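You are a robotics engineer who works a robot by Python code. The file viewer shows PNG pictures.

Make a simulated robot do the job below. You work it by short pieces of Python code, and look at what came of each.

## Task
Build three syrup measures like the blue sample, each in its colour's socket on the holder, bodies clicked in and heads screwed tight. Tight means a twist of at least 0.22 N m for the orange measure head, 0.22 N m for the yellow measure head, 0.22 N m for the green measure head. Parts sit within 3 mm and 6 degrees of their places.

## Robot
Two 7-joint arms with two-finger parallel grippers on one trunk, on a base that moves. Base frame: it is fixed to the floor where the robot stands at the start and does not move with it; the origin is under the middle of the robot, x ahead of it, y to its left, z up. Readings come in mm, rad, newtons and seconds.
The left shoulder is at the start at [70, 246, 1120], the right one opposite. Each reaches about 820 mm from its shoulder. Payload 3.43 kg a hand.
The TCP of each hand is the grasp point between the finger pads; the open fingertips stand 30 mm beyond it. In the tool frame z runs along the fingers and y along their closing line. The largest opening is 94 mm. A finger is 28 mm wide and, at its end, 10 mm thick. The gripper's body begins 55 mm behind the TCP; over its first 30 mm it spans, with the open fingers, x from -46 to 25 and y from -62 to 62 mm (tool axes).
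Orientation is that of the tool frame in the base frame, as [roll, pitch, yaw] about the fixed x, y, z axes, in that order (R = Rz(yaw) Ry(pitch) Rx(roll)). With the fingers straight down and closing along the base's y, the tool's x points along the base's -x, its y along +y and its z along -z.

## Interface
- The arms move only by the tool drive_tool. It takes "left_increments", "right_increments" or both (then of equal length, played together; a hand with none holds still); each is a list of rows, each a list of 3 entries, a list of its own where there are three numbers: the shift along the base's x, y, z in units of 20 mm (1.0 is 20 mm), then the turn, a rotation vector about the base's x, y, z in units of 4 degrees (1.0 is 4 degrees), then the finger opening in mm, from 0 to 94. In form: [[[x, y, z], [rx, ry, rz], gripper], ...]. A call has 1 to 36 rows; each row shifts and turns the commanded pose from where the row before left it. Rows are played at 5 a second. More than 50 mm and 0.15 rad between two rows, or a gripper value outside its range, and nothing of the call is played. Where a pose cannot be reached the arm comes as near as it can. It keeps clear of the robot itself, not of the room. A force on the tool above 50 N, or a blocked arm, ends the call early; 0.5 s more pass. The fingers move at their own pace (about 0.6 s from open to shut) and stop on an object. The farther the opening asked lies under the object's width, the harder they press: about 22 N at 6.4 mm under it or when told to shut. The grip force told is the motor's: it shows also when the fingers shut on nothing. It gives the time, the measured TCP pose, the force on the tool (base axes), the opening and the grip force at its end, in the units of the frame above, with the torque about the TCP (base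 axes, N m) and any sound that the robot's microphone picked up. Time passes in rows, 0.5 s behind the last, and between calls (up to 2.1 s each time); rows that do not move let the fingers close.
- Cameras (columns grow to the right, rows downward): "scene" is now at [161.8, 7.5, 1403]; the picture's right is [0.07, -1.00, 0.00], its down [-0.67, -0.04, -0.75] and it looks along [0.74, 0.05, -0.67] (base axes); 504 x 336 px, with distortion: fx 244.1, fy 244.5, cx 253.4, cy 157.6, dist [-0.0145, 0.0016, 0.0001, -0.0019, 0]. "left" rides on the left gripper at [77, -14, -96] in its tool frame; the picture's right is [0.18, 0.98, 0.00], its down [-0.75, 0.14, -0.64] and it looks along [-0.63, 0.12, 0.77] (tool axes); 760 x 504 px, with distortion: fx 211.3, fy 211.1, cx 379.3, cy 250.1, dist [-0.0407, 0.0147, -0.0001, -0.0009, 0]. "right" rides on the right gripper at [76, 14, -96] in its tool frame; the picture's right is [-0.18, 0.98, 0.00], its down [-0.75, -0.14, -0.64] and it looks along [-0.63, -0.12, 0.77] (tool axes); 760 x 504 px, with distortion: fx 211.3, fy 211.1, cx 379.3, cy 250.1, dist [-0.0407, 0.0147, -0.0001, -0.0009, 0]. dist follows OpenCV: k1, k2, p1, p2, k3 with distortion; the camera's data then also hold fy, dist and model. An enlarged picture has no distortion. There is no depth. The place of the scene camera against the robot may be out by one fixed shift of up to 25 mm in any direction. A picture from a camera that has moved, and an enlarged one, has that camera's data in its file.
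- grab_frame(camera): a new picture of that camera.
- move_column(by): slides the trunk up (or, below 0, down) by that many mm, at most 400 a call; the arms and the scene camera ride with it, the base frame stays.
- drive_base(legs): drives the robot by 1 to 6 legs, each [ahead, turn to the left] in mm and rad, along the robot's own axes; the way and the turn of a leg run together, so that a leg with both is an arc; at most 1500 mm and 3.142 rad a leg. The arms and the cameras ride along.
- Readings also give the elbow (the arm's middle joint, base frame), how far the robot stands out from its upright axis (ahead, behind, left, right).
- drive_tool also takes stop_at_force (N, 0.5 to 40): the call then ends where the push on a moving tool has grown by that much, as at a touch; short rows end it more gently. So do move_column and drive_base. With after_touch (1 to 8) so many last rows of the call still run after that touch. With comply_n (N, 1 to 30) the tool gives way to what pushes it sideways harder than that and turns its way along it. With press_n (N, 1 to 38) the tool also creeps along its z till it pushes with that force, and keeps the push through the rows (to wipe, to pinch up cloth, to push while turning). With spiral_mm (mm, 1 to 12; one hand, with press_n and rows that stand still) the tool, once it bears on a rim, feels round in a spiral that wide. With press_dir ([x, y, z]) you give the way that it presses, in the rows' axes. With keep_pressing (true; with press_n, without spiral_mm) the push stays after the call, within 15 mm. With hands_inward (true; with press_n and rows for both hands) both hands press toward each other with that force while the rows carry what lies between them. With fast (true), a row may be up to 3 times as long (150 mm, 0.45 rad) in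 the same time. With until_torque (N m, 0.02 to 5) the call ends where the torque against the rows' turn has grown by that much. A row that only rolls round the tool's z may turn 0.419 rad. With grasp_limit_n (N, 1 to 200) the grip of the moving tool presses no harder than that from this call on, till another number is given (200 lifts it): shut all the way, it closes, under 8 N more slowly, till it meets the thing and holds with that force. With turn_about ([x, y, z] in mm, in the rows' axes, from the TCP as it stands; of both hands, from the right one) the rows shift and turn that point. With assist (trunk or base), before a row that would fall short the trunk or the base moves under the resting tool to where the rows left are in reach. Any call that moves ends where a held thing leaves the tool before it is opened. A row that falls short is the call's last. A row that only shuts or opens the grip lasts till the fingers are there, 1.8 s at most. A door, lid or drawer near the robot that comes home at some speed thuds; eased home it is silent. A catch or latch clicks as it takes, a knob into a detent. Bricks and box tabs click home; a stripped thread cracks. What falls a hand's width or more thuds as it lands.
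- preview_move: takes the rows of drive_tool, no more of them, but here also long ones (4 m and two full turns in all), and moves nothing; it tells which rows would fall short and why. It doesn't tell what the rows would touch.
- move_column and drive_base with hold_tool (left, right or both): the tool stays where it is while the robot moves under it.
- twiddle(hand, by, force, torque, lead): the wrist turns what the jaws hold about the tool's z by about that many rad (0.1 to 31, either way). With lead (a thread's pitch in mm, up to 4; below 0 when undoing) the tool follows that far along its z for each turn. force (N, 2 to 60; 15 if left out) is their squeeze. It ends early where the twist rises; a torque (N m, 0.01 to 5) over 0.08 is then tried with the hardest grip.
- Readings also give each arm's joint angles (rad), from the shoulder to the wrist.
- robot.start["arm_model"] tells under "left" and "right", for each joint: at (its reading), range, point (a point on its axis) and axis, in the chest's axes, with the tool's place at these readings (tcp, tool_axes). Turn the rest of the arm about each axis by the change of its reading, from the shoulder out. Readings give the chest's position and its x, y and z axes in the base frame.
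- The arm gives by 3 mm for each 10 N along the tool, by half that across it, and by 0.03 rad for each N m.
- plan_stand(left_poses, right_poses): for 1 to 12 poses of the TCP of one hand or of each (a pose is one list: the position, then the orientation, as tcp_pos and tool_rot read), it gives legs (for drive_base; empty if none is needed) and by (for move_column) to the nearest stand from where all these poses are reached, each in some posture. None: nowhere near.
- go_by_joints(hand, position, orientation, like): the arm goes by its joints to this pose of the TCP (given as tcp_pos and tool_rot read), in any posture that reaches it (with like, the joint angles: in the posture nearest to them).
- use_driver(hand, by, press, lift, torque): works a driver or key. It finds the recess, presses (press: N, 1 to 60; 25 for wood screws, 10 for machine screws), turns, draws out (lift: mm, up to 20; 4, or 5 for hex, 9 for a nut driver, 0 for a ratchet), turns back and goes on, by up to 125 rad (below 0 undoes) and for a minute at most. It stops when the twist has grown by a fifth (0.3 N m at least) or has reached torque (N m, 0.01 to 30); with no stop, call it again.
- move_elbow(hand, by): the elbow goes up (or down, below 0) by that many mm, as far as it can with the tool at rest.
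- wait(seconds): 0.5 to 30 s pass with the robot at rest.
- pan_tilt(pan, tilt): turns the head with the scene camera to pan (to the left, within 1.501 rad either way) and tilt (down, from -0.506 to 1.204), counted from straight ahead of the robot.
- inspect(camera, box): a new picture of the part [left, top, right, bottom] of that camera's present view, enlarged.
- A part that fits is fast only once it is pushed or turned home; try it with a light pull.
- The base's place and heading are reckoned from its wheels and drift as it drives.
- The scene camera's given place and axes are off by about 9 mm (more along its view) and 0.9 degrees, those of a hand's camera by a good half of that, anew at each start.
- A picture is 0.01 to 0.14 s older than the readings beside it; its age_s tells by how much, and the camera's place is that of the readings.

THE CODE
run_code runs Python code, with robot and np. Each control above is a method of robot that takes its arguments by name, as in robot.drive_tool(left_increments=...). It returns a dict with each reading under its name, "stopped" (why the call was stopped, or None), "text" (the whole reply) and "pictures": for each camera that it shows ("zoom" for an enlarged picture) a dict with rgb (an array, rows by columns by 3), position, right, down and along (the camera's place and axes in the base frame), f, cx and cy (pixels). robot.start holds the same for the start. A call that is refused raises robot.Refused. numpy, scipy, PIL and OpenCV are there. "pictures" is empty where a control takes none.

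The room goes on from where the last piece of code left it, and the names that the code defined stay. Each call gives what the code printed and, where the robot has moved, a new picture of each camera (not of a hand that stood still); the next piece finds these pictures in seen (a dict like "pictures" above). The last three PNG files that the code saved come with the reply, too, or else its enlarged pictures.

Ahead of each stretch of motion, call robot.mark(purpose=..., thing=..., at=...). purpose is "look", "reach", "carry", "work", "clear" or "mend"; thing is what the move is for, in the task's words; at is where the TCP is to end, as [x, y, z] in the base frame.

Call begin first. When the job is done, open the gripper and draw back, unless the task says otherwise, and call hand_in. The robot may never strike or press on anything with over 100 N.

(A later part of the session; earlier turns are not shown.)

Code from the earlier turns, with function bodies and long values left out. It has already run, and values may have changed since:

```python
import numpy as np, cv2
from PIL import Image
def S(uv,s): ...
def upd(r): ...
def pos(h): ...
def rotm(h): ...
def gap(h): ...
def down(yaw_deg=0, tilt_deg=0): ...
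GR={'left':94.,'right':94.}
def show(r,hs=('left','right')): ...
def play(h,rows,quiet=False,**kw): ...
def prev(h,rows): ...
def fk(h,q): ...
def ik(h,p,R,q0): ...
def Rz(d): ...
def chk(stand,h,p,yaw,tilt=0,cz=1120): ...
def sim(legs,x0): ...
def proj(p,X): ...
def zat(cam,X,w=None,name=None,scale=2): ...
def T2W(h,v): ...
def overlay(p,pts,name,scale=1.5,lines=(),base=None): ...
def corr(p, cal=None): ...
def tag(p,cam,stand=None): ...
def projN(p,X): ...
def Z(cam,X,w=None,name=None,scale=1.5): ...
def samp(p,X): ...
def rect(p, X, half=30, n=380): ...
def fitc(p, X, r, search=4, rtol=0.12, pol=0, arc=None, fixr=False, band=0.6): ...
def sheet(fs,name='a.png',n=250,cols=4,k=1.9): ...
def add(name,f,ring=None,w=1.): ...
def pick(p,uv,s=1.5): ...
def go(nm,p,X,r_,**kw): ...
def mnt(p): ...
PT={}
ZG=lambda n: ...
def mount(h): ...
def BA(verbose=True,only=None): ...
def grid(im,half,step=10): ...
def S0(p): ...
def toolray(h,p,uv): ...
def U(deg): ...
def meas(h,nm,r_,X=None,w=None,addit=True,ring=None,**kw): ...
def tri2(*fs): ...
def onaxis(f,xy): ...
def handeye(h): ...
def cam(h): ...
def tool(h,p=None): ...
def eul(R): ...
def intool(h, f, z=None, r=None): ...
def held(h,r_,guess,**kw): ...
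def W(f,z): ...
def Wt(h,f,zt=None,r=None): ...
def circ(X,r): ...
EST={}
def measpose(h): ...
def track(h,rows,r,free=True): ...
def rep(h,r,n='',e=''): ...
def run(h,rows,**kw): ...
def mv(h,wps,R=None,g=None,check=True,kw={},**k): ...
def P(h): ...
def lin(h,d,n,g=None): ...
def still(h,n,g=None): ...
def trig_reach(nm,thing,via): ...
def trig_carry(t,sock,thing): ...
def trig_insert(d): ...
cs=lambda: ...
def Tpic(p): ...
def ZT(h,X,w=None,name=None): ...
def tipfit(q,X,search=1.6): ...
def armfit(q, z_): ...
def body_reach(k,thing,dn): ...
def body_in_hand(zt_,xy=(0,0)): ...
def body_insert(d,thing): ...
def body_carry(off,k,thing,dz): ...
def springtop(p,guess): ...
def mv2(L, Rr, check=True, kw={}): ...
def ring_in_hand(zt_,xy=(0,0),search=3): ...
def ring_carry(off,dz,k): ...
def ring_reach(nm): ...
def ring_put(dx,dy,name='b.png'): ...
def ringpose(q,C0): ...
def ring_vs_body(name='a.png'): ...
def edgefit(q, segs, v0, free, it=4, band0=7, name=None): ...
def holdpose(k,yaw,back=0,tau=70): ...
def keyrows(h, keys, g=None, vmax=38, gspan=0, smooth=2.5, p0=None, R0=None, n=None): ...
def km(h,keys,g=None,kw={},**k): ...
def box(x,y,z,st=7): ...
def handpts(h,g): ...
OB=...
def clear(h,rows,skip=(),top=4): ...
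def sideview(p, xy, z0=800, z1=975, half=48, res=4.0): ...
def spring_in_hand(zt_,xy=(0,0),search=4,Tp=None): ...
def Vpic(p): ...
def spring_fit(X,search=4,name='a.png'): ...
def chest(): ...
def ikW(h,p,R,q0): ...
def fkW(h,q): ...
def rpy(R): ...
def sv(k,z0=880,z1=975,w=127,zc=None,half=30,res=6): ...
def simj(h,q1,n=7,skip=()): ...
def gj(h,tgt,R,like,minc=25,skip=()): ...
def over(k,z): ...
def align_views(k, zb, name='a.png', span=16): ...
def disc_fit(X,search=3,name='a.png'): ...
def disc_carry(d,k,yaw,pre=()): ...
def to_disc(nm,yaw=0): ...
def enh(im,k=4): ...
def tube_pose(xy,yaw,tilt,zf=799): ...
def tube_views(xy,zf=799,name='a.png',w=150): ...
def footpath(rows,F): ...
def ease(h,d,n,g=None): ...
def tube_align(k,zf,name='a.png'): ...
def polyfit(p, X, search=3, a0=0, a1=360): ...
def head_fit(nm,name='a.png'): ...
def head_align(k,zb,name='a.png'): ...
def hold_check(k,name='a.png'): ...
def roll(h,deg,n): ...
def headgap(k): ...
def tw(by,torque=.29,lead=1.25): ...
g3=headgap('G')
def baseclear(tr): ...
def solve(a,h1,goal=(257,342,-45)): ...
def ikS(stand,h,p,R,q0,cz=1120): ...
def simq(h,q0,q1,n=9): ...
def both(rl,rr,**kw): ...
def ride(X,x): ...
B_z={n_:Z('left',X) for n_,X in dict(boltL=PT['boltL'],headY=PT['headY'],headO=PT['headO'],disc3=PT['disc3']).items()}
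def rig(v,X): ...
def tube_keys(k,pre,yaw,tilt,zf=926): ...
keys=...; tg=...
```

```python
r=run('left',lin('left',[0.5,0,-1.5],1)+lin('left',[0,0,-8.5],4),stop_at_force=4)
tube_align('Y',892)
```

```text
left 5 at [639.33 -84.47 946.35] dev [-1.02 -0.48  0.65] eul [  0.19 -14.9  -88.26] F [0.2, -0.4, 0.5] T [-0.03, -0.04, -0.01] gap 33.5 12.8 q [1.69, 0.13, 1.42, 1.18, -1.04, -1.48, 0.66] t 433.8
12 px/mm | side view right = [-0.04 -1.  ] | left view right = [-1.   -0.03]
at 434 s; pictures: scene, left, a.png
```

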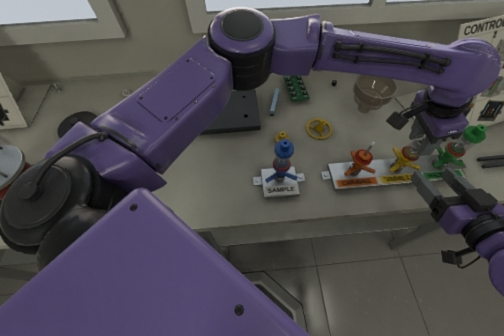

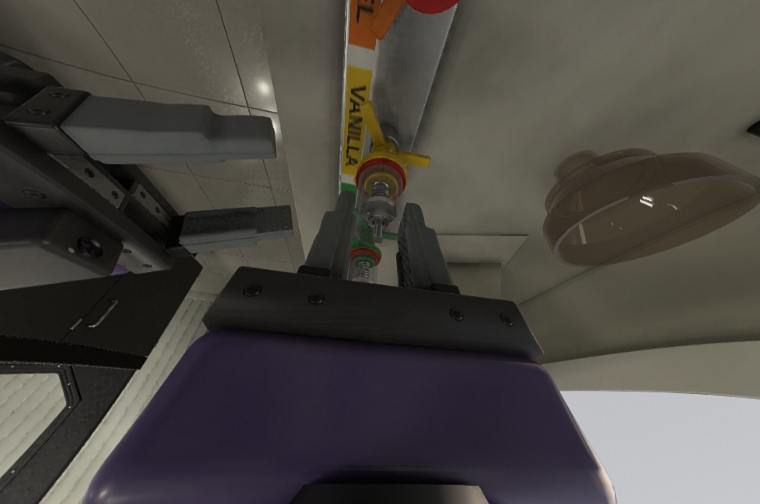

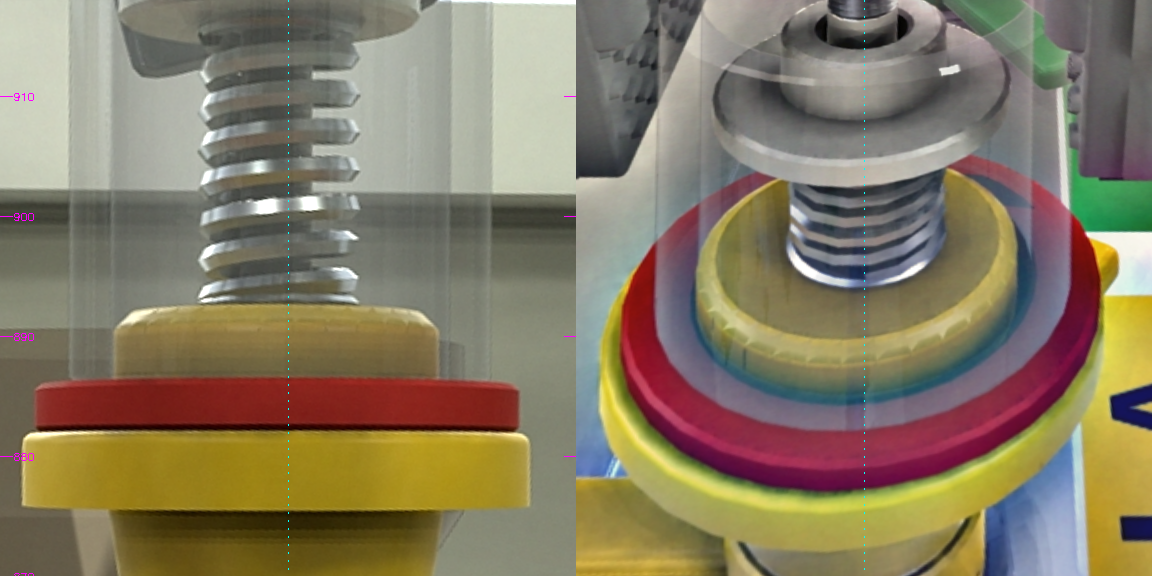

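```python
X=PT['headY']; print(X)
for zz0,a0,a1 in((810.5,-100,100),(799,0,360)):
    print(polyfit(B_z['headY'],np.r_[X[:2],zz0],2,a0,a1))
Image.fromarray(np.hstack([grid(rect(B_z['headY'],np.r_[X[:2],z_],28,500),28,5) for z_ in(810.5,799)])).save('a.png')
```

```text
[756.17 198.47 826.75]
(array([755.71, 199.4 , 810.5 ]), np.float64(19.989407672032954), np.float64(13.644159643914772), 0.915)
(array([759.25, 196.04, 799.  ]), np.float64(20.80853285456544), np.float64(12.386938341007644), 0.6194444444444445)
at 434 s; pictures: a.png
```

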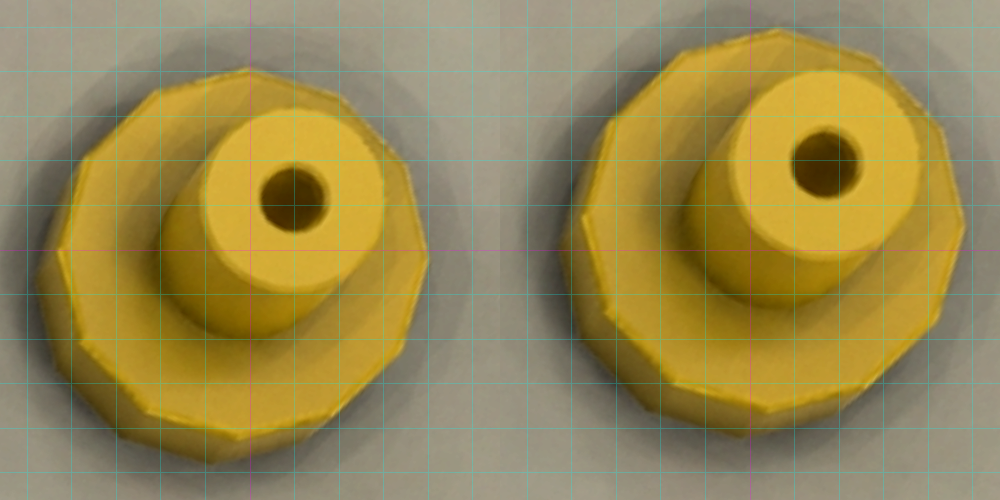

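```python
OB['rodY']=(*PT['sockY'][:2],18,940)
p,Rc_=EST['left']; Rh=down(-76.4); g=np.r_[PT['headY'][:2],862]
keys=[(p+[0,8,50],Rc_),(np.array([700,30,1005.]),down(-82,8)),(np.array([750,175,950.]),Rh),(g+[0,0,35],Rh),(g,Rh)]
rows=still('left',1,60)+keyrows('left',keys,60); clear('left',rows,top=6); prev('left',rows)
robot.mark(purpose='reach',thing='yellow measure head',at=np.r_[PT['headY'][:2],831.5].tolist())
r=run('left',rows); print(r['left_elbow'])
c_,pf=head_fit('headY'); print(tool('left')[0],P('left'))
Image.fromarray(sv('Y',860,950,w=200,half=40,res=6)).save('b.png')
```

```text
clearance [('headY', (7.7, 14)), ('rodY', (10.5, 0)), ('flangeY', (24.8, 0)), ('other', (28.2, 0)), ('rodO', (31.5, 6)), ('table', (33.0, 14))]
every row is in reach
left 15 at [756.44 198.03 862.24] dev [ 0.67 -1.1   0.6 ] eul [ -0.11   0.01 -76.42] F [0.0, -0.2, 0.0] T [-0.04, 0.01, -0.04] gap 59.5 0.1 q [1.71, 0.96, 1.22, 1.84, -1.08, -1.58, 0.73] t 437.6
[737.8, 524.7, 1134.0]
hole [756.55 197.84 826.75] 1.0 boss [756.44 198.25 827.45] 9.86 0.87 foot (array([756.33, 198.38, 799.  ]), np.float64(20.154822952447763), np.float64(13.33915956901749), 0.975)
[757.48 197.34 862.29] [756.44 198.03 862.24]
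at 438 s; pictures: scene, left, a.png, b.png
```

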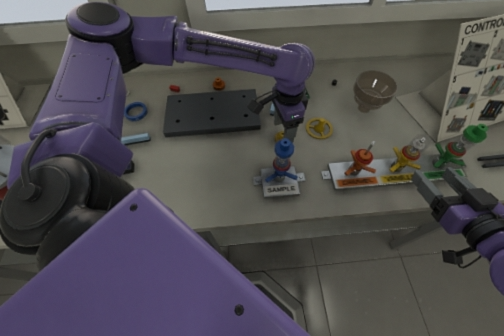

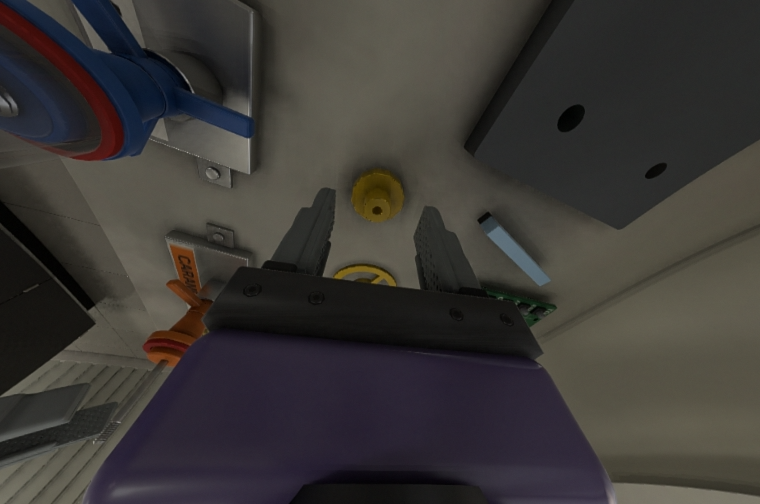

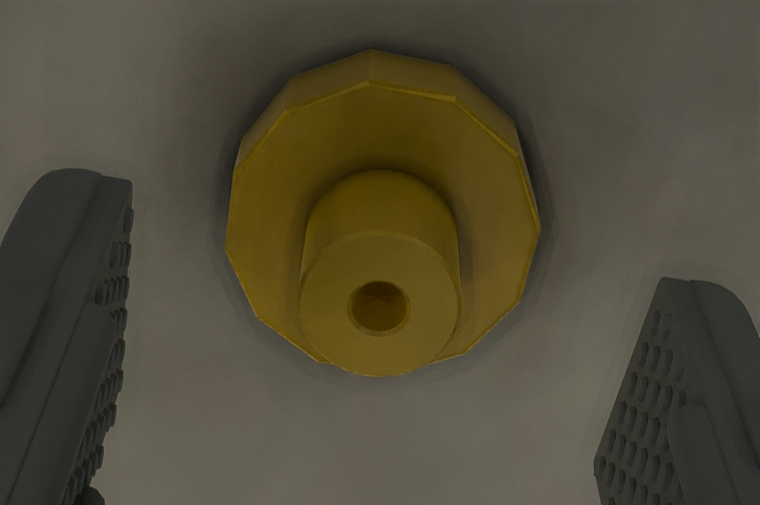

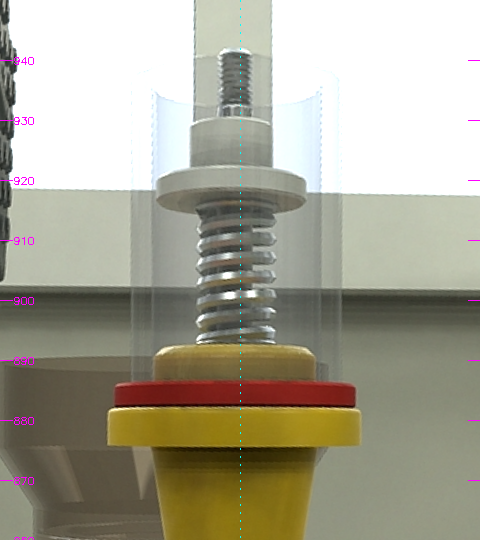

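```python
def head_rel(nm,ztop=826.75):
    X=PT[nm]; z=Z('left',X-[0,0,12]); pt,R=tool('left',z)
    h=fitc(z,X,3.3,search=4,rtol=.06,band=.25,pol=1); y0=np.degrees(np.arctan2(*(-R[1::-1,0])))
    pf=polyfit(z,np.r_[h['X'][:2],799],2,100+y0,260+y0); print('hole',h['X']-pt,'foot',pf[0]-pt,'flat',pf[2],'yaw',y0%30,pf[3]); return np.r_[pf[0][:2],831.5]-pt
d=head_rel('headY'); print(d)
r=run('left',ease('left',d,5)+still('left',3,0))
q=ZT('left',[0,0,-15]); h_=fitc(q,[0,0,-4.7],3.3,search=3,rtol=.06,band=.25,pol=1); pf=polyfit(q,[0,0,-32.5],2,110,250); print(h_['X'],h_['r'],h_['inl'],pf)
Image.fromarray(np.clip(q['rgb']*1.8,0,255).astype(np.uint8)).save('a.png')
```

```text
hole [ -0.94   0.5  -35.54] foot [ -1.15   1.02 -63.29] flat 13.215505536981633 yaw 13.577784900388409 0.975
[ -1.15   1.02 -30.79]
left 8 at [755.77 199.57 831.63] dev [1.2  1.31 0.47] eul [ -0.17   0.02 -76.44] F [-0.2, 0.4, 0.5] T [0.03, -0.02, 0.0] gap 40.1 21.7 q [1.62, 0.95, 1.23, 1.82, -1.17, -1.52, 0.71] t 439.8
   stopped: None {'left_mean force': [-0.22, -0.12, 0.33]}
[ 2.11 -0.08 -4.7 ] 3.3618230815215044 0.9333333333333333 (array([  1.47,  -0.07, -32.5 ]), np.float64(20.109984682513623), np.float64(29.676567019513733), 0.6857142857142857)
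at 440 s; pictures: scene, left, a.png
```

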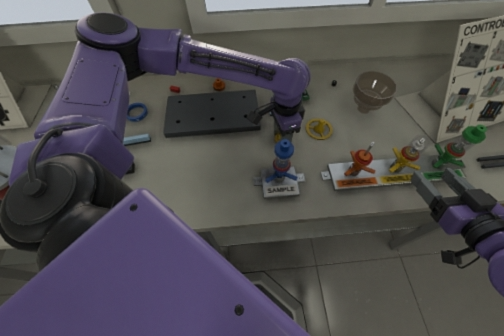

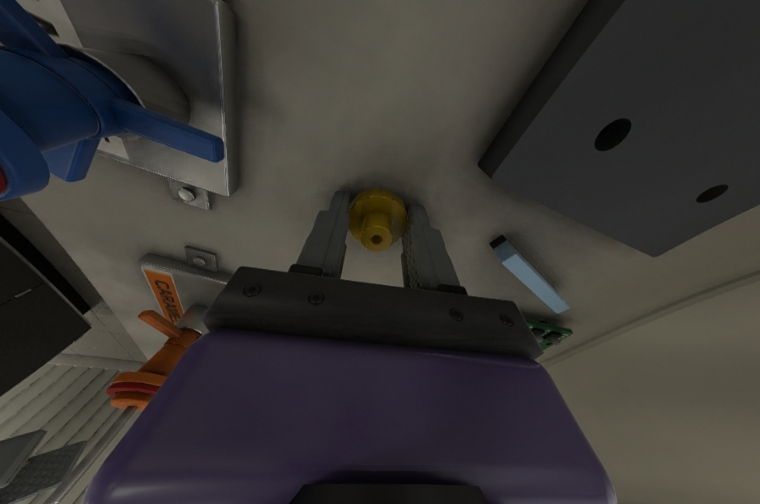

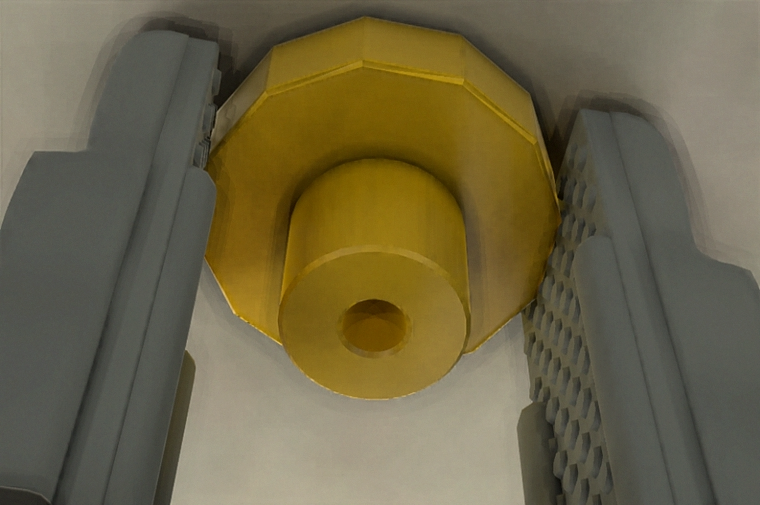

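```python
OB.pop('headY',None)
p,Rc_=EST['left']; Rp=down(-88.4); tg=over('Y',979)+[-1.5,1.5+1.2,0]
keys=[(p+[0,-3,60],Rc_),(np.array([735,120,975.]),down(-80)),(np.array([685,-30,1003.]),down(-86)),(tg+[0,0,16],Rp),(tg,Rp)]
rows=keyrows('left',keys); clear('left',rows,top=6); print(footpath(rows,np.array([0,0,32.5]))[-6:].round(1))
robot.mark(purpose='carry',thing='yellow measure head',at=over('Y',972).tolist())
r=km('left',keys)
head_align('Y',947)
```

```text
clearance [('table', (5.0, 0)), ('rodY', (9.0, 13)), ('sample2', (40.8, 2)), ('sample', (47.6, 0)), ('rodO', (51.6, 9)), ('flangeY', (58.0, 13))]
[[699.9  14.7 962.2]
 [686.6 -17.9 966.5]
 [667.9 -49.9 966.9]
 [649.9 -73.6 959.1]
 [640.9 -84.8 951.5]
 [639.5 -86.4 946.5]]
left 14 at [639.1  -86.31 978.87] dev [-1.09  0.27 -0.33] eul [ -0.07  -0.06 -88.38] F [0.3, 0.3, 0.3] T [0.02, 0.01, -0.01] gap 40.1 21.7 q [1.75, -0.12, 1.38, 0.75, -0.68, -1.88, 0.65] t 443.2
   elbow [617.2, 250.6, 1165.3]
12 px/mm | side view right = [-0.05 -1.  ] | left view right = [-1.   -0.03]
ring foot in hand frame [  1.06   1.67 -97.34] 0.9416666666666667
at 443 s; pictures: scene, left, a.png
```

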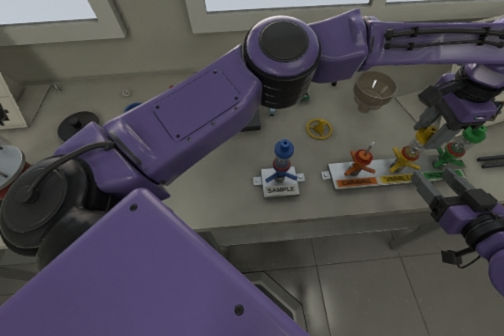

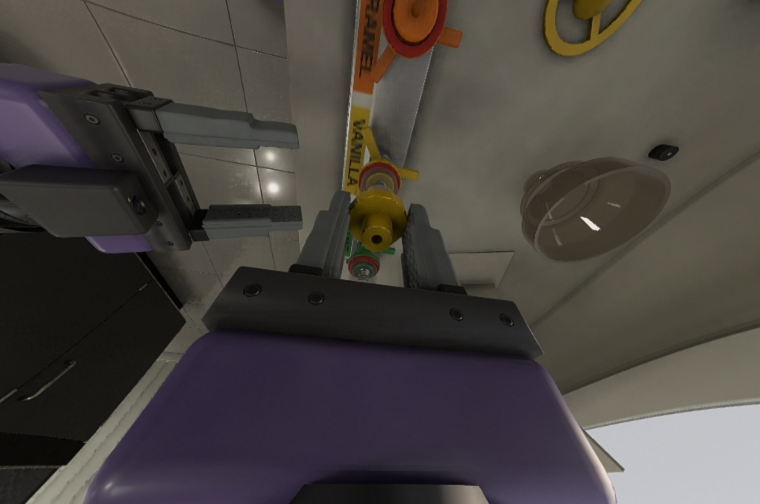

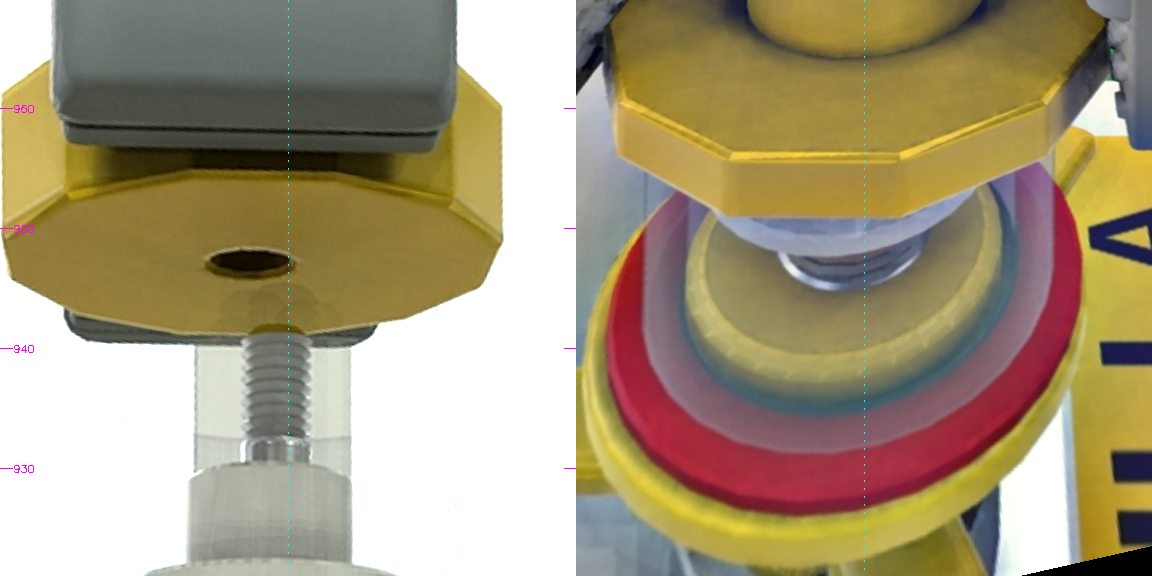

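```python
r=run('left',lin('left',[1.6,-2.2,-3.5],2))
head_align('Y',944)
```

```text
left 2 at [640.88 -88.63 974.84] dev [ 0.47 -0.29 -1.33] eul [ -0.12  -0.1  -88.37] F [-0.2, -0.6, -1.5] T [0.01, 0.01, 0.03] gap 40.1 22.1 q [1.74, -0.14, 1.37, 0.72, -0.69, -1.88, 0.63] t 444.0
12 px/mm | side view right = [-0.04 -1.  ] | left view right = [-1.   -0.03]
ring foot in hand frame [  1.12  -0.37 -92.78] 1.0
at 444 s; pictures: scene, left, a.png
```

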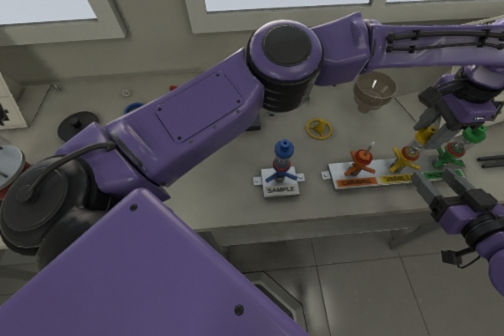

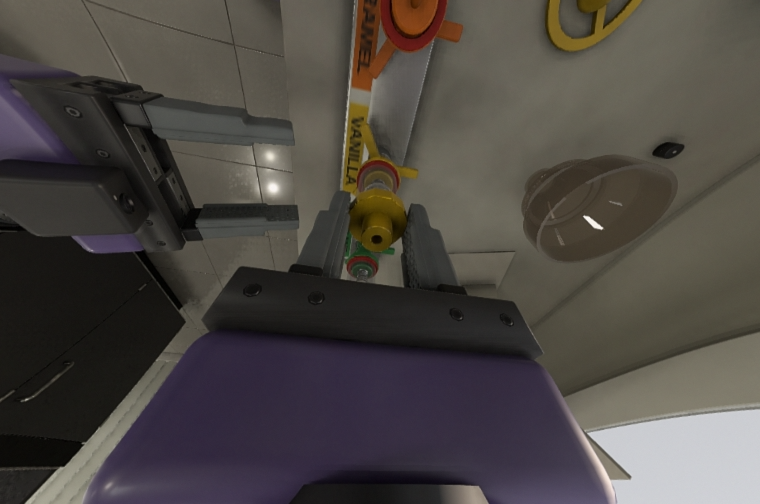

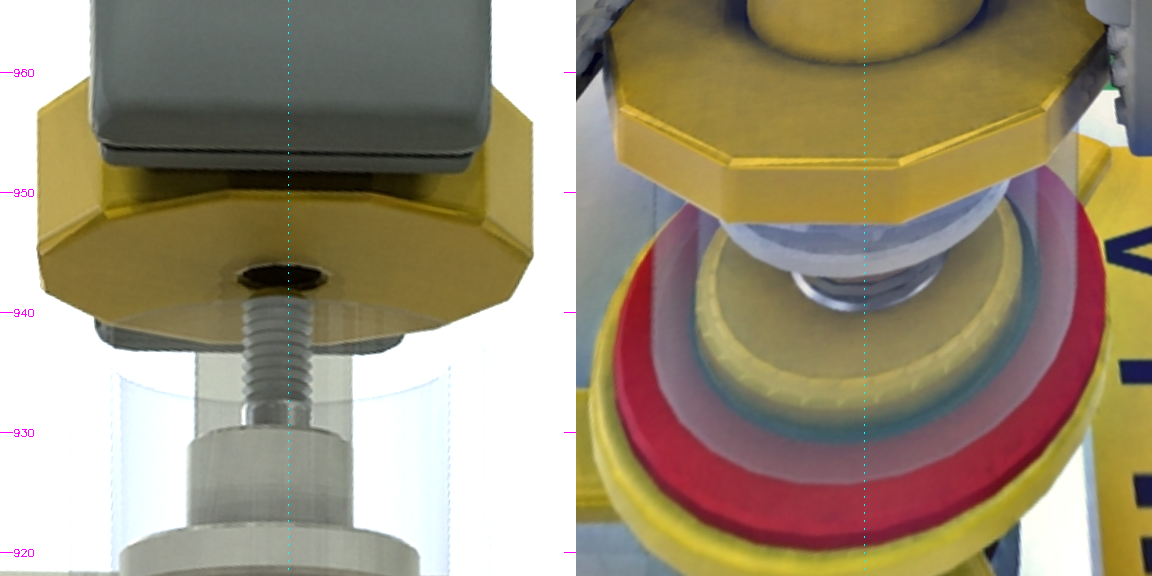

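```python
r=run('left',lin('left',[0,.45,-1],1)+lin('left',[0,0,-4],4),stop_at_force=3)
head_align('Y',941,'b.png')
hp,hR=holdpose('Y',1.6); hp=hp+[0,.9,0]
d=hp-tool('right')[0]; print(d)
rows=ease('right',d,7); clear('right',rows,top=5)
```

```text
left 5 at [641.17 -88.23 970.99] dev [ 0.29 -0.05  1.15] eul [ -0.2   -0.1  -88.35] F [-0.7, 0.9, 0.6] T [0.05, 0.04, 0.0] gap 40.1 21.8 q [1.74, -0.14, 1.37, 0.72, -0.69, -1.88, 0.62] t 445.7
   stopped: stopped in row 5 (left hand): the force on the tool changed by as much as was asked; the commanded pose now lies on the row's line, as far along as the tool got {'stopped in row 5 (left hand)': "the force on the tool changed by as much as was asked; the commanded pose now lies on the row's line, as far along as the tool got"}
12 px/mm | side view right = [-0.05 -1.  ] | left view right = [-1.   -0.03]
ring foot in hand frame [  1.5   -0.41 -88.97] 0.975
[ 81.22   3.3  -28.84]
clearance [('flangeY', (8.0, 6)), ('rodY', (11.7, 6)), ('trigY', (18.1, 6)), ('table', (24.2, 6)), ('trigO', (34.6, 6))]
at 446 s; pictures: scene, b.png
```

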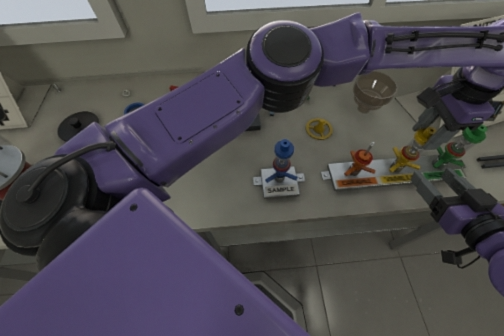

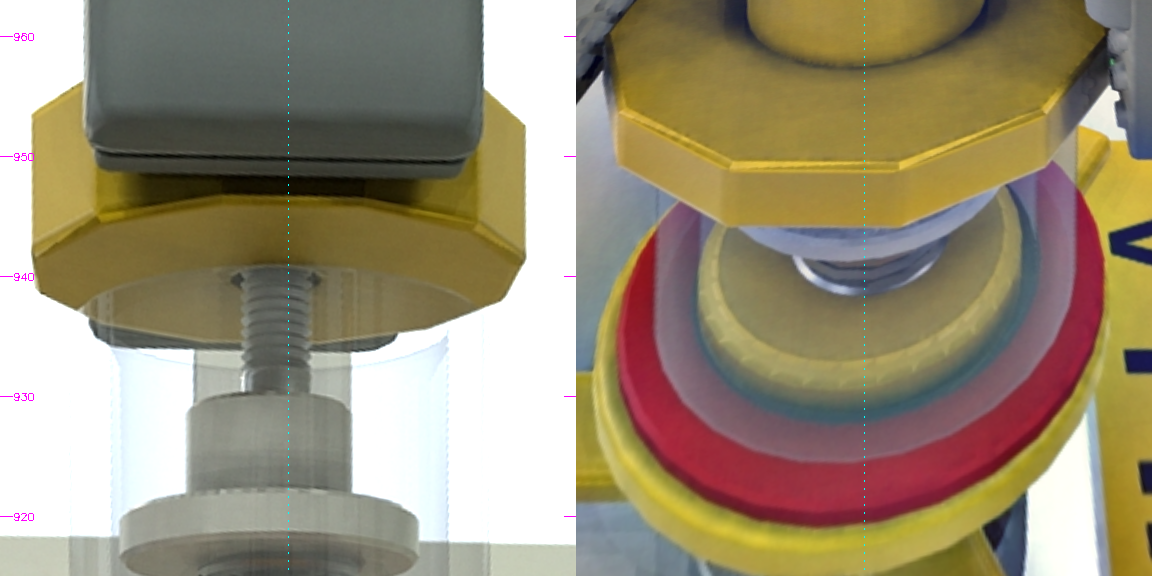

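```python
robot.mark(purpose='reach',thing='yellow body',at=hp.tolist())
r=run('right',rows,stop_at_force=6) if False else run('right',rows)
hold_check('Y'); print(r['left_ft_force'],r['left_tcp_pos'])
```

```text
right 7 at [623.95 -90.07 889.49] dev [ 1.34 -1.77  2.09] eul [  0.32 -69.89   1.37] F [-0.3, -0.4, 0.5] T [0.0, 0.02, 0.02] gap 60.3 0.1 q [2.02, 0.44, 0.5, 1.85, -0.99, 0.68, -0.47] t 447.6
expected in hand frame [ -4.34   1.89 -20.41]
8 px/mm, right = [ 0.03 -1.  ]
[-1.0, -0.8, 0.8] [641.8, -87.4, 971.7]
at 448 s; pictures: scene, right, a.png
```

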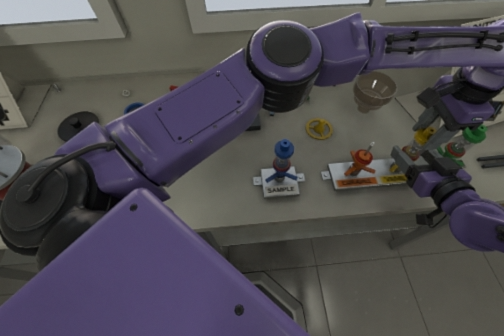

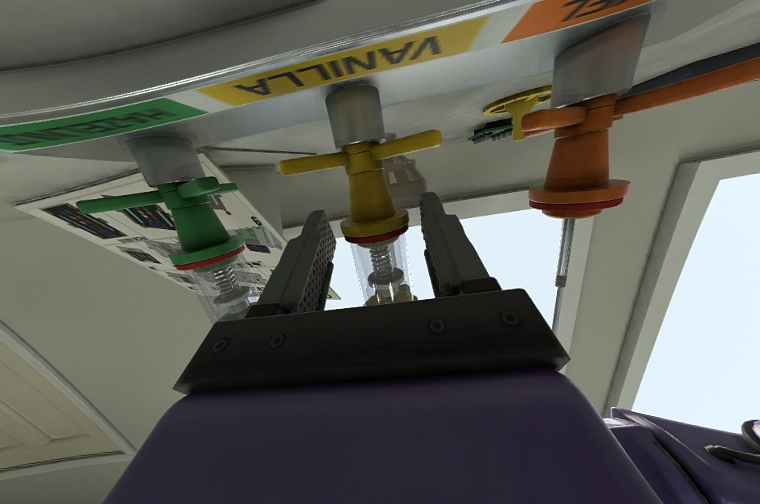

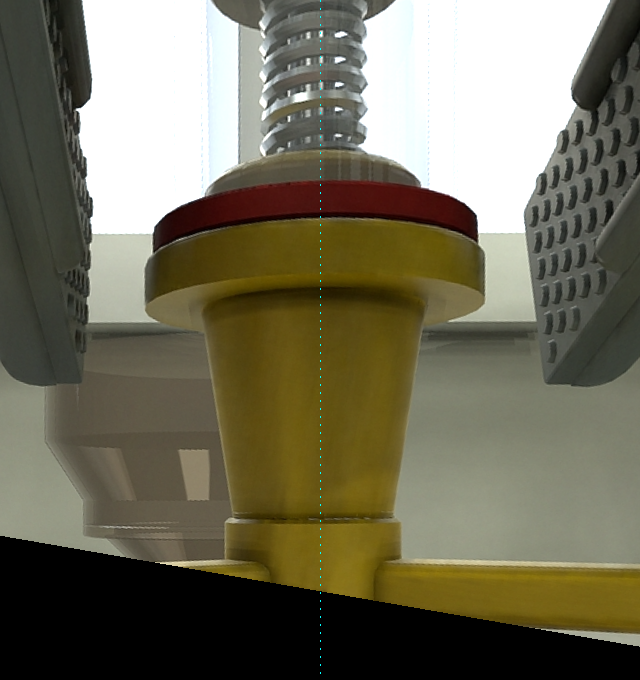

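```python
robot.mark(purpose='work',thing='yellow body',at=P('right').tolist())
r=run('right',lin('right',[0,.55,0],1)+still('right',3,0))
gY=[headgap('Y')]
print(r['left_ft_force'],r['left_torque'])
rows=roll('left',195,11); prev('left',rows); clear('left',rows,skip=('rodY',))
robot.mark(purpose='work',thing='yellow measure head',at=P('left').tolist())
r=run('left',rows,press_n=3,turn_about=[0,-1.3,0]); print(r['left_elbow'],r['right_ft_force'],r['right_torque'])
gY.append(headgap('Y')); Image.fromarray(np.vstack([g_[:200] for g_ in gY])).resize((672,300*len(gY))).save('a.png')
```

```text
right 4 at [623.88 -89.63 889.6 ] dev [-0.18 -0.29  0.28] eul [  0.41 -69.9    1.3 ] F [0.0, 0.2, 0.2] T [-0.03, 0.0, 0.04] gap 40.1 21.9 q [2.02, 0.44, 0.5, 1.85, -0.98, 0.69, -0.47] t 448.6
   stopped: None {'right_mean force': [0.07, 0.42, 0.74]}
[0.1, 0.2, 0.7] [0.02, 0.06, -0.01]
every row is in reach
clearance [('other', (34.3, 3)), ('flangeY', (49.9, 0)), ('rodG', (67.6, 2)), ('flangeO', (90.4, 2))]
left 11 at [640.42 -91.05 971.33] dev [-0.75 -2.82  0.35] eul [-0.16 -0.05 76.61] F [-0.6, 0.9, 2.6] T [-0.04, 0.0, 0.03] gap 40.1 21.8 q [1.63, -0.15, 1.61, 0.69, -0.89, -2.0, -2.71] t 451.4
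[610.2, 243.4, 1134.6] [-0.2, -1.3, -1.0] [0.16, -0.01, -0.07]
at 451 s; pictures: scene, right, left, a.png
```

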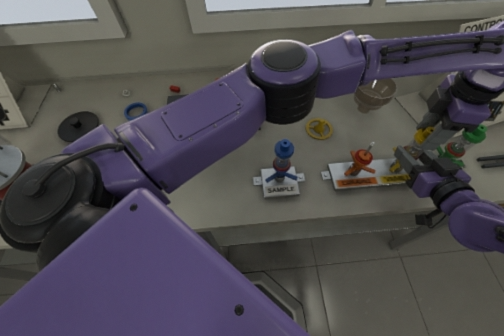

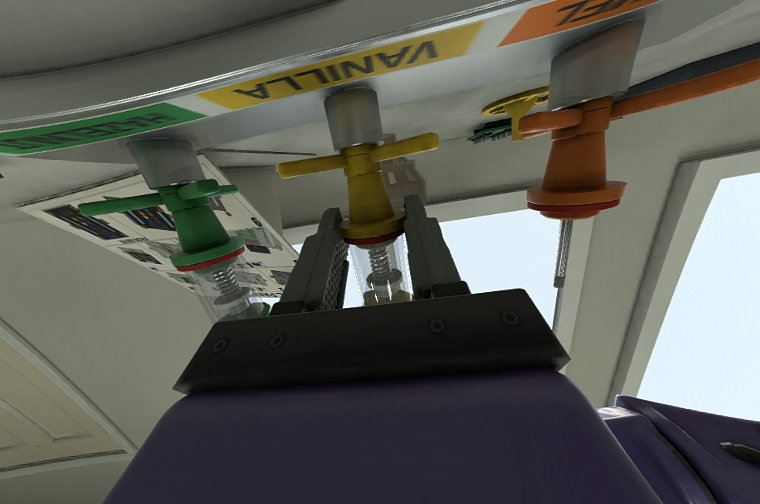

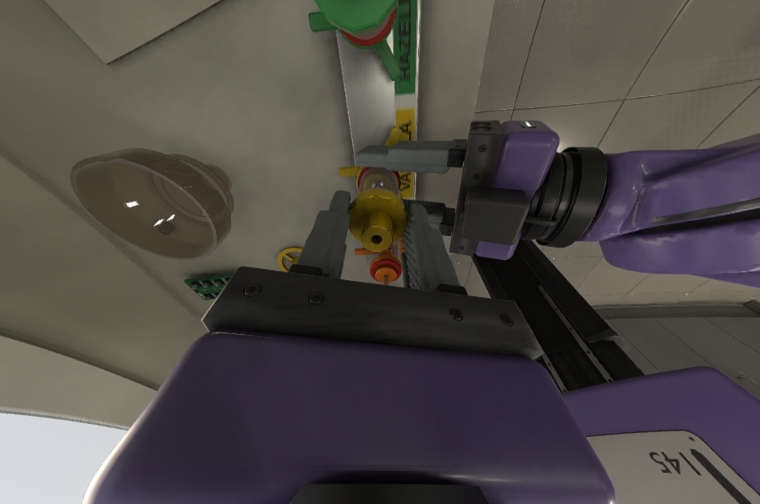

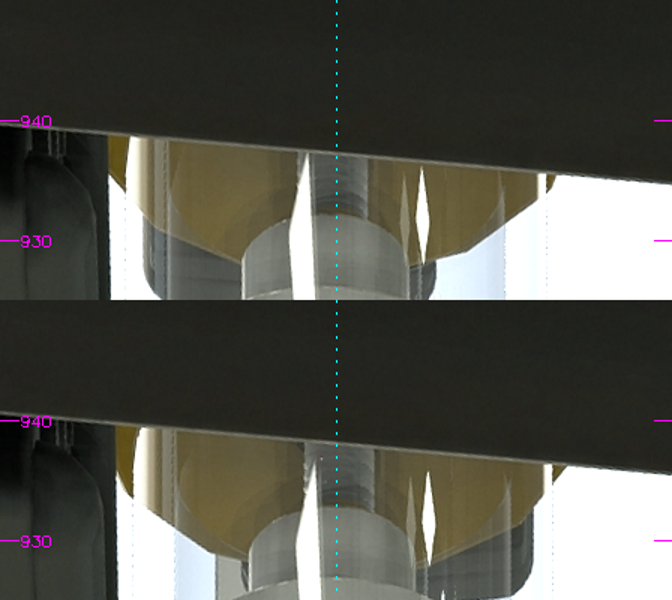

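```python
def stroke(k,deg=300,shift=(0,0,0),back=None,gp=35.,lead=1.0):
    back=deg if back is None else back
    n=int(np.ceil(back/23.5))+1; GR['left']=50.
    rows=still('left',2,50)+roll('left',-back,n)
    for row in rows[2:]: row[0]=(np.array(shift,float)/n/20).tolist()
    rows+=still('left',3,gp)
    t=robot.preview_move(left_increments=rows)['text']; assert t.startswith('every'),t
    r=run('left',rows); print('   elbow',r['left_elbow'])
    n=int(np.ceil(deg/21))+1; rows=roll('left',deg,n)
    for row in rows: row[0]=[0,0,-lead*deg/360/n/20]
    t=robot.preview_move(left_increments=rows)['text']; assert t.startswith('every'),t
    r=run('left',rows,until_torque=.16); print('   elbow',r['left_elbow'],'right',r['right_ft_force'],r['right_torque']); return r
def head_in_hand():
    q=ZT('left',[0,0,-15]); h_=fitc(q,[0,0,-4.7],3.3,search=3,rtol=.06,band=.25,pol=1); pf=polyfit(q,[0,0,-32.5],2,110,250); print('hole',h_['X'],round(h_['r'],2),'foot',pf[0],'flat',round(pf[2],1))
clear('left',roll('left',-300,14),skip=('rodY',))
r=stroke('Y',300,shift=(.3,1.2,0))
head_in_hand()
gY.append(headgap('Y')); Image.fromarray(np.vstack([g_[:200] for g_ in gY])).resize((672,300*len(gY))).save('a.png')
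```

```text
clearance [('other', (34.4, 10)), ('flangeY', (50.3, 13)), ('rodG', (66.8, 6)), ('flangeG', (90.8, 10))]
left 19 at [640.07 -89.89 970.68] dev [-1.63 -0.11 -1.62] eul [-0.13 -0.06 16.64] F [-0.8, 0.4, 0.3] T [0.0, -0.02, -0.01] gap 40.0 18.1 q [1.95, -0.26, 0.8, 0.7, -0.17, -1.65, 2.24] t 456.1
   stopped: None {'left_mean force': [0.33, 0.5, 0.08]}
   elbow [580.7, 239.2, 1201.9]
left 16 at [639.81 -89.97 969.43] dev [-0.65 -0.19 -1.06] eul [-0.15 -0.06 76.57] F [-0.4, -2.9, 2.2] T [-0.08, -0.07, 0.02] gap 40.0 17.8 q [1.61, -0.14, 1.65, 0.7, -0.93, -2.02, -2.7] t 459.9
   elbow [612.9, 242.6, 1133.4] right [0.3, 2.1, 0.0] [-0.12, -0.05, 0.01]
hole [ 2.82  0.18 -4.7 ] 3.39 foot [  1.67   0.24 -32.5 ] flat 0.1
at 460 s; pictures: scene, a.png
```

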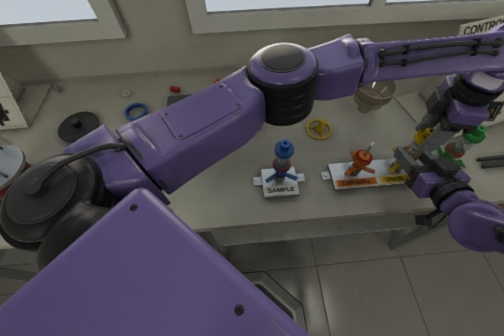

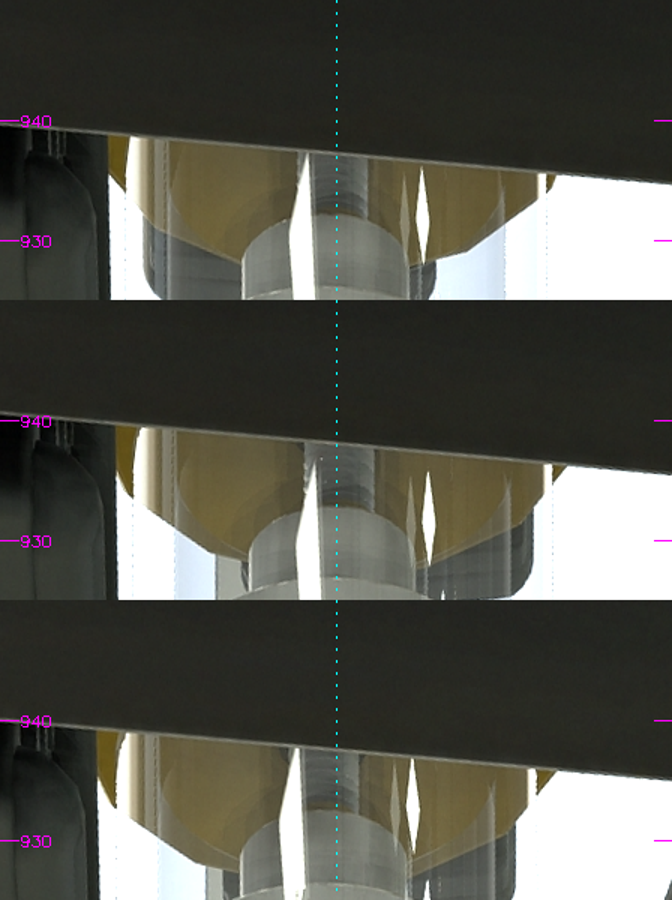

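```python
r=stroke('Y',330,shift=(1.0,0,0))
head_in_hand()
gY.append(headgap('Y')); Image.fromarray(np.vstack([g_[:200] for g_ in gY[-2:]+[g3]])).resize((672,900)).save('a.png')
```

```text
left 21 at [641.48 -89.61 969.32] dev [ 1.69  0.88 -0.27] eul [-0.1  -0.08 46.57] F [-1.1, 0.0, 0.2] T [0.03, 0.02, 0.01] gap 40.0 17.7 q [1.96, -0.28, 0.74, 0.69, -0.1, -1.64, 2.73] t 465.7
   stopped: None {'left_mean force': [-0.48, 0.79, 0.35]}
   elbow [576.4, 237.0, 1203.9]
left 17 at [641.12 -89.32 968.3 ] dev [-0.92  0.72 -0.27] eul [-0.02 -0.   76.5 ] F [-2.4, 1.6, 4.5] T [0.02, 0.23, 0.06] gap 40.0 17.0 q [1.63, -0.14, 1.62, 0.7, -0.9, -2.01, -2.71] t 469.6
   elbow [614.4, 245.8, 1135.0] right [2.4, -1.5, -0.6] [0.04, -0.06, -0.07]
hole [ 0.43  0.13 -4.7 ] 3.39 foot [ -2.54   0.24 -32.5 ] flat 9.5
at 470 s; pictures: scene, a.png
```

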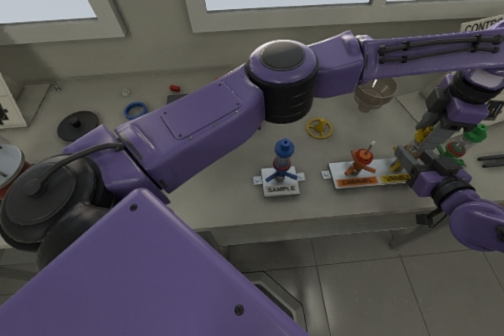

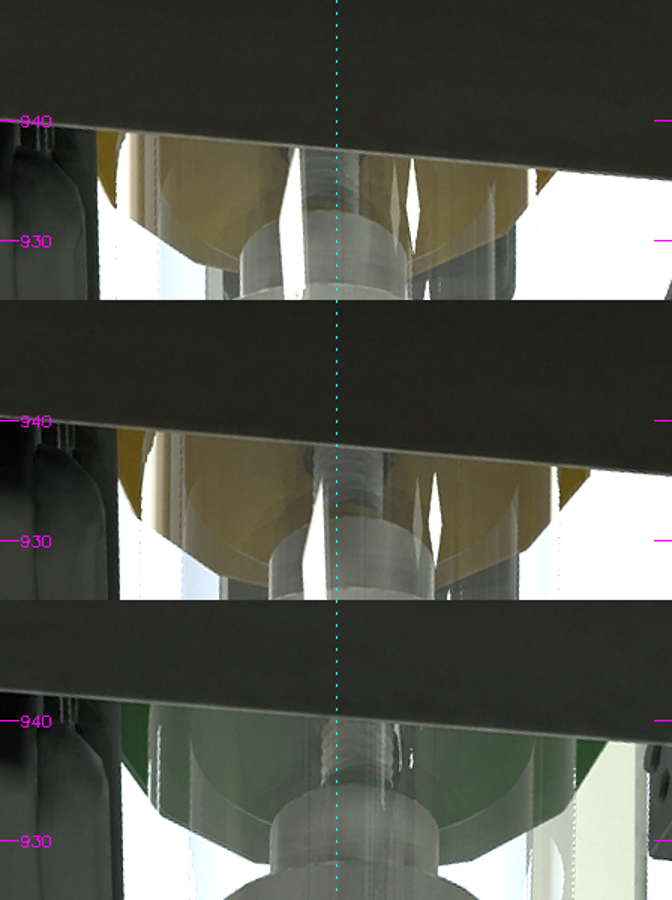

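```python
r=stroke('Y',180,shift=(-.4,-.2,.8),back=300)
gY.append(headgap('Y')); head_in_hand()
Image.fromarray(np.vstack([g_[:200] for g_ in gY[-2:]+[g3]])).resize((672,900)).save('a.png')
```

```text
left 19 at [641.5  -89.24 968.82] dev [ 1.97  0.71 -0.69] eul [ 0.02 -0.08 16.62] F [0.6, 0.2, 0.9] T [-0.01, 0.03, 0.03] gap 40.0 17.0 q [1.95, -0.26, 0.8, 0.7, -0.16, -1.66, 2.24] t 474.8
   stopped: None {'left_mean force': [-0.28, -0.2, 0.62]}
   elbow [577.4, 235.6, 1197.3]
left 10 at [641.29 -89.31 968.46] dev [-0.53 -0.17  0.36] eul [   0.02   -0.19 -163.38] F [-3.0, -2.1, 2.0] T [-0.03, 0.17, 0.05] gap 40.0 17.6 q [1.76, -0.16, 1.3, 0.7, -0.62, -1.85, -0.72] t 477.3
   elbow [610.5, 243.2, 1161.3] right [2.5, 1.4, -0.2] [-0.03, -0.01, 0.01]
hole [-0.93  0.21 -4.7 ] 3.39 foot [  0.37   0.25 -32.5 ] flat 15.7
at 477 s; pictures: scene, left, a.png
```

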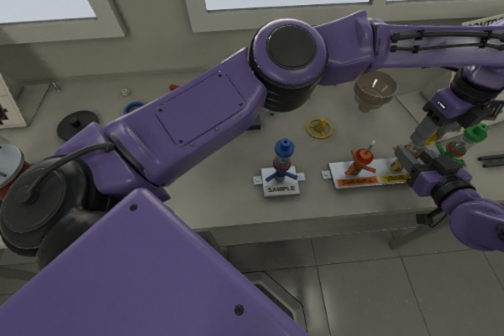

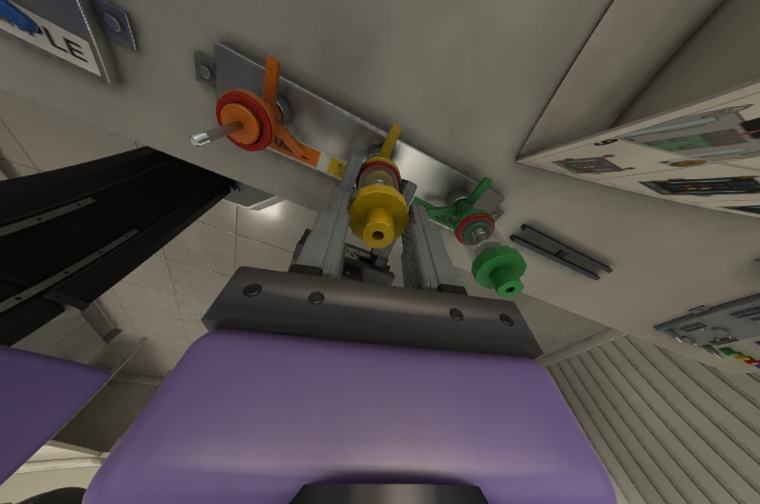

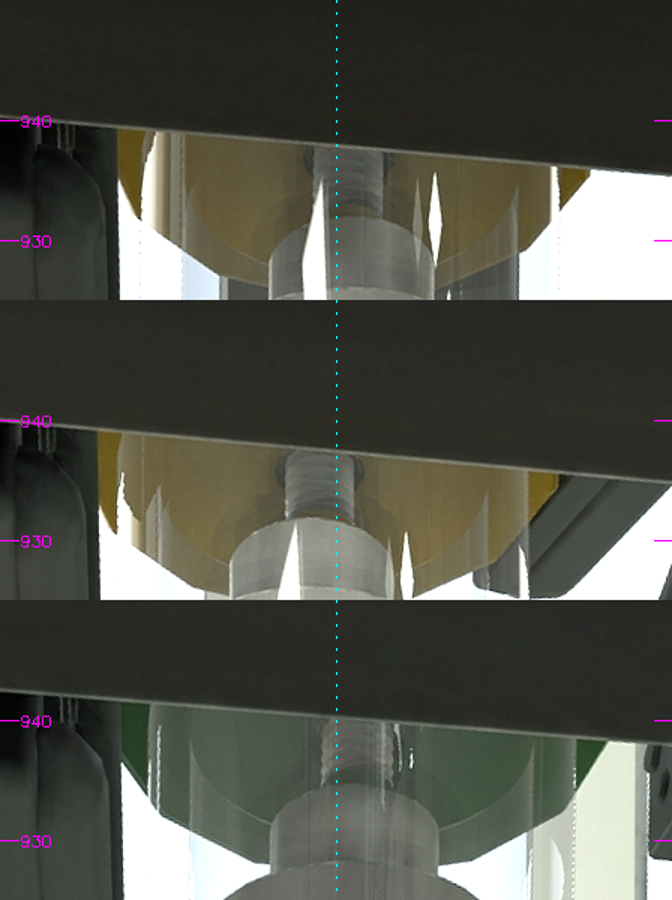

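```python
r=tw(6.3,torque=.29,lead=1.0); print(r['text'][-200:])
gY.append(headgap('Y'))
Image.fromarray(np.vstack([g_[:200] for g_ in gY[-2:]+[g3]])).resize((672,900)).save('a.png')
```

```text
left  at [641.6  -89.13 965.35] dev  eul [   0.44   -0.31 -164.87] F [0.3, 1.4, -0.2] T [0.0, 0.03, -0.01] gap 61.0 0.0 q [1.98, -0.27, 0.73, 0.72, -0.09, -1.61, -0.97] t 508.6
   stopped: None {'left_mean force': [0.02, 0.08, -0.04], 'fingers rolled': 6.301, 'strokes': 4}
   right [-0.9, 0.1, 0.1] [0.07, 0.01, 0.02] 40.1 elbow [578.0, 240.1, 1203.6]
3.0, 432.0]
chest position: [232.8, 350.0, 1113.9]
chest axes: [[0.743, -0.6692, -0.0002], [0.6692, 0.743, 0.0001], [0.0, -0.0002, 1.0]]
head pan, tilt: [0.679, 1.021]
fingers rolled: 6.301
strokes: 4
at 509 s; pictures: scene, left, a.png
```

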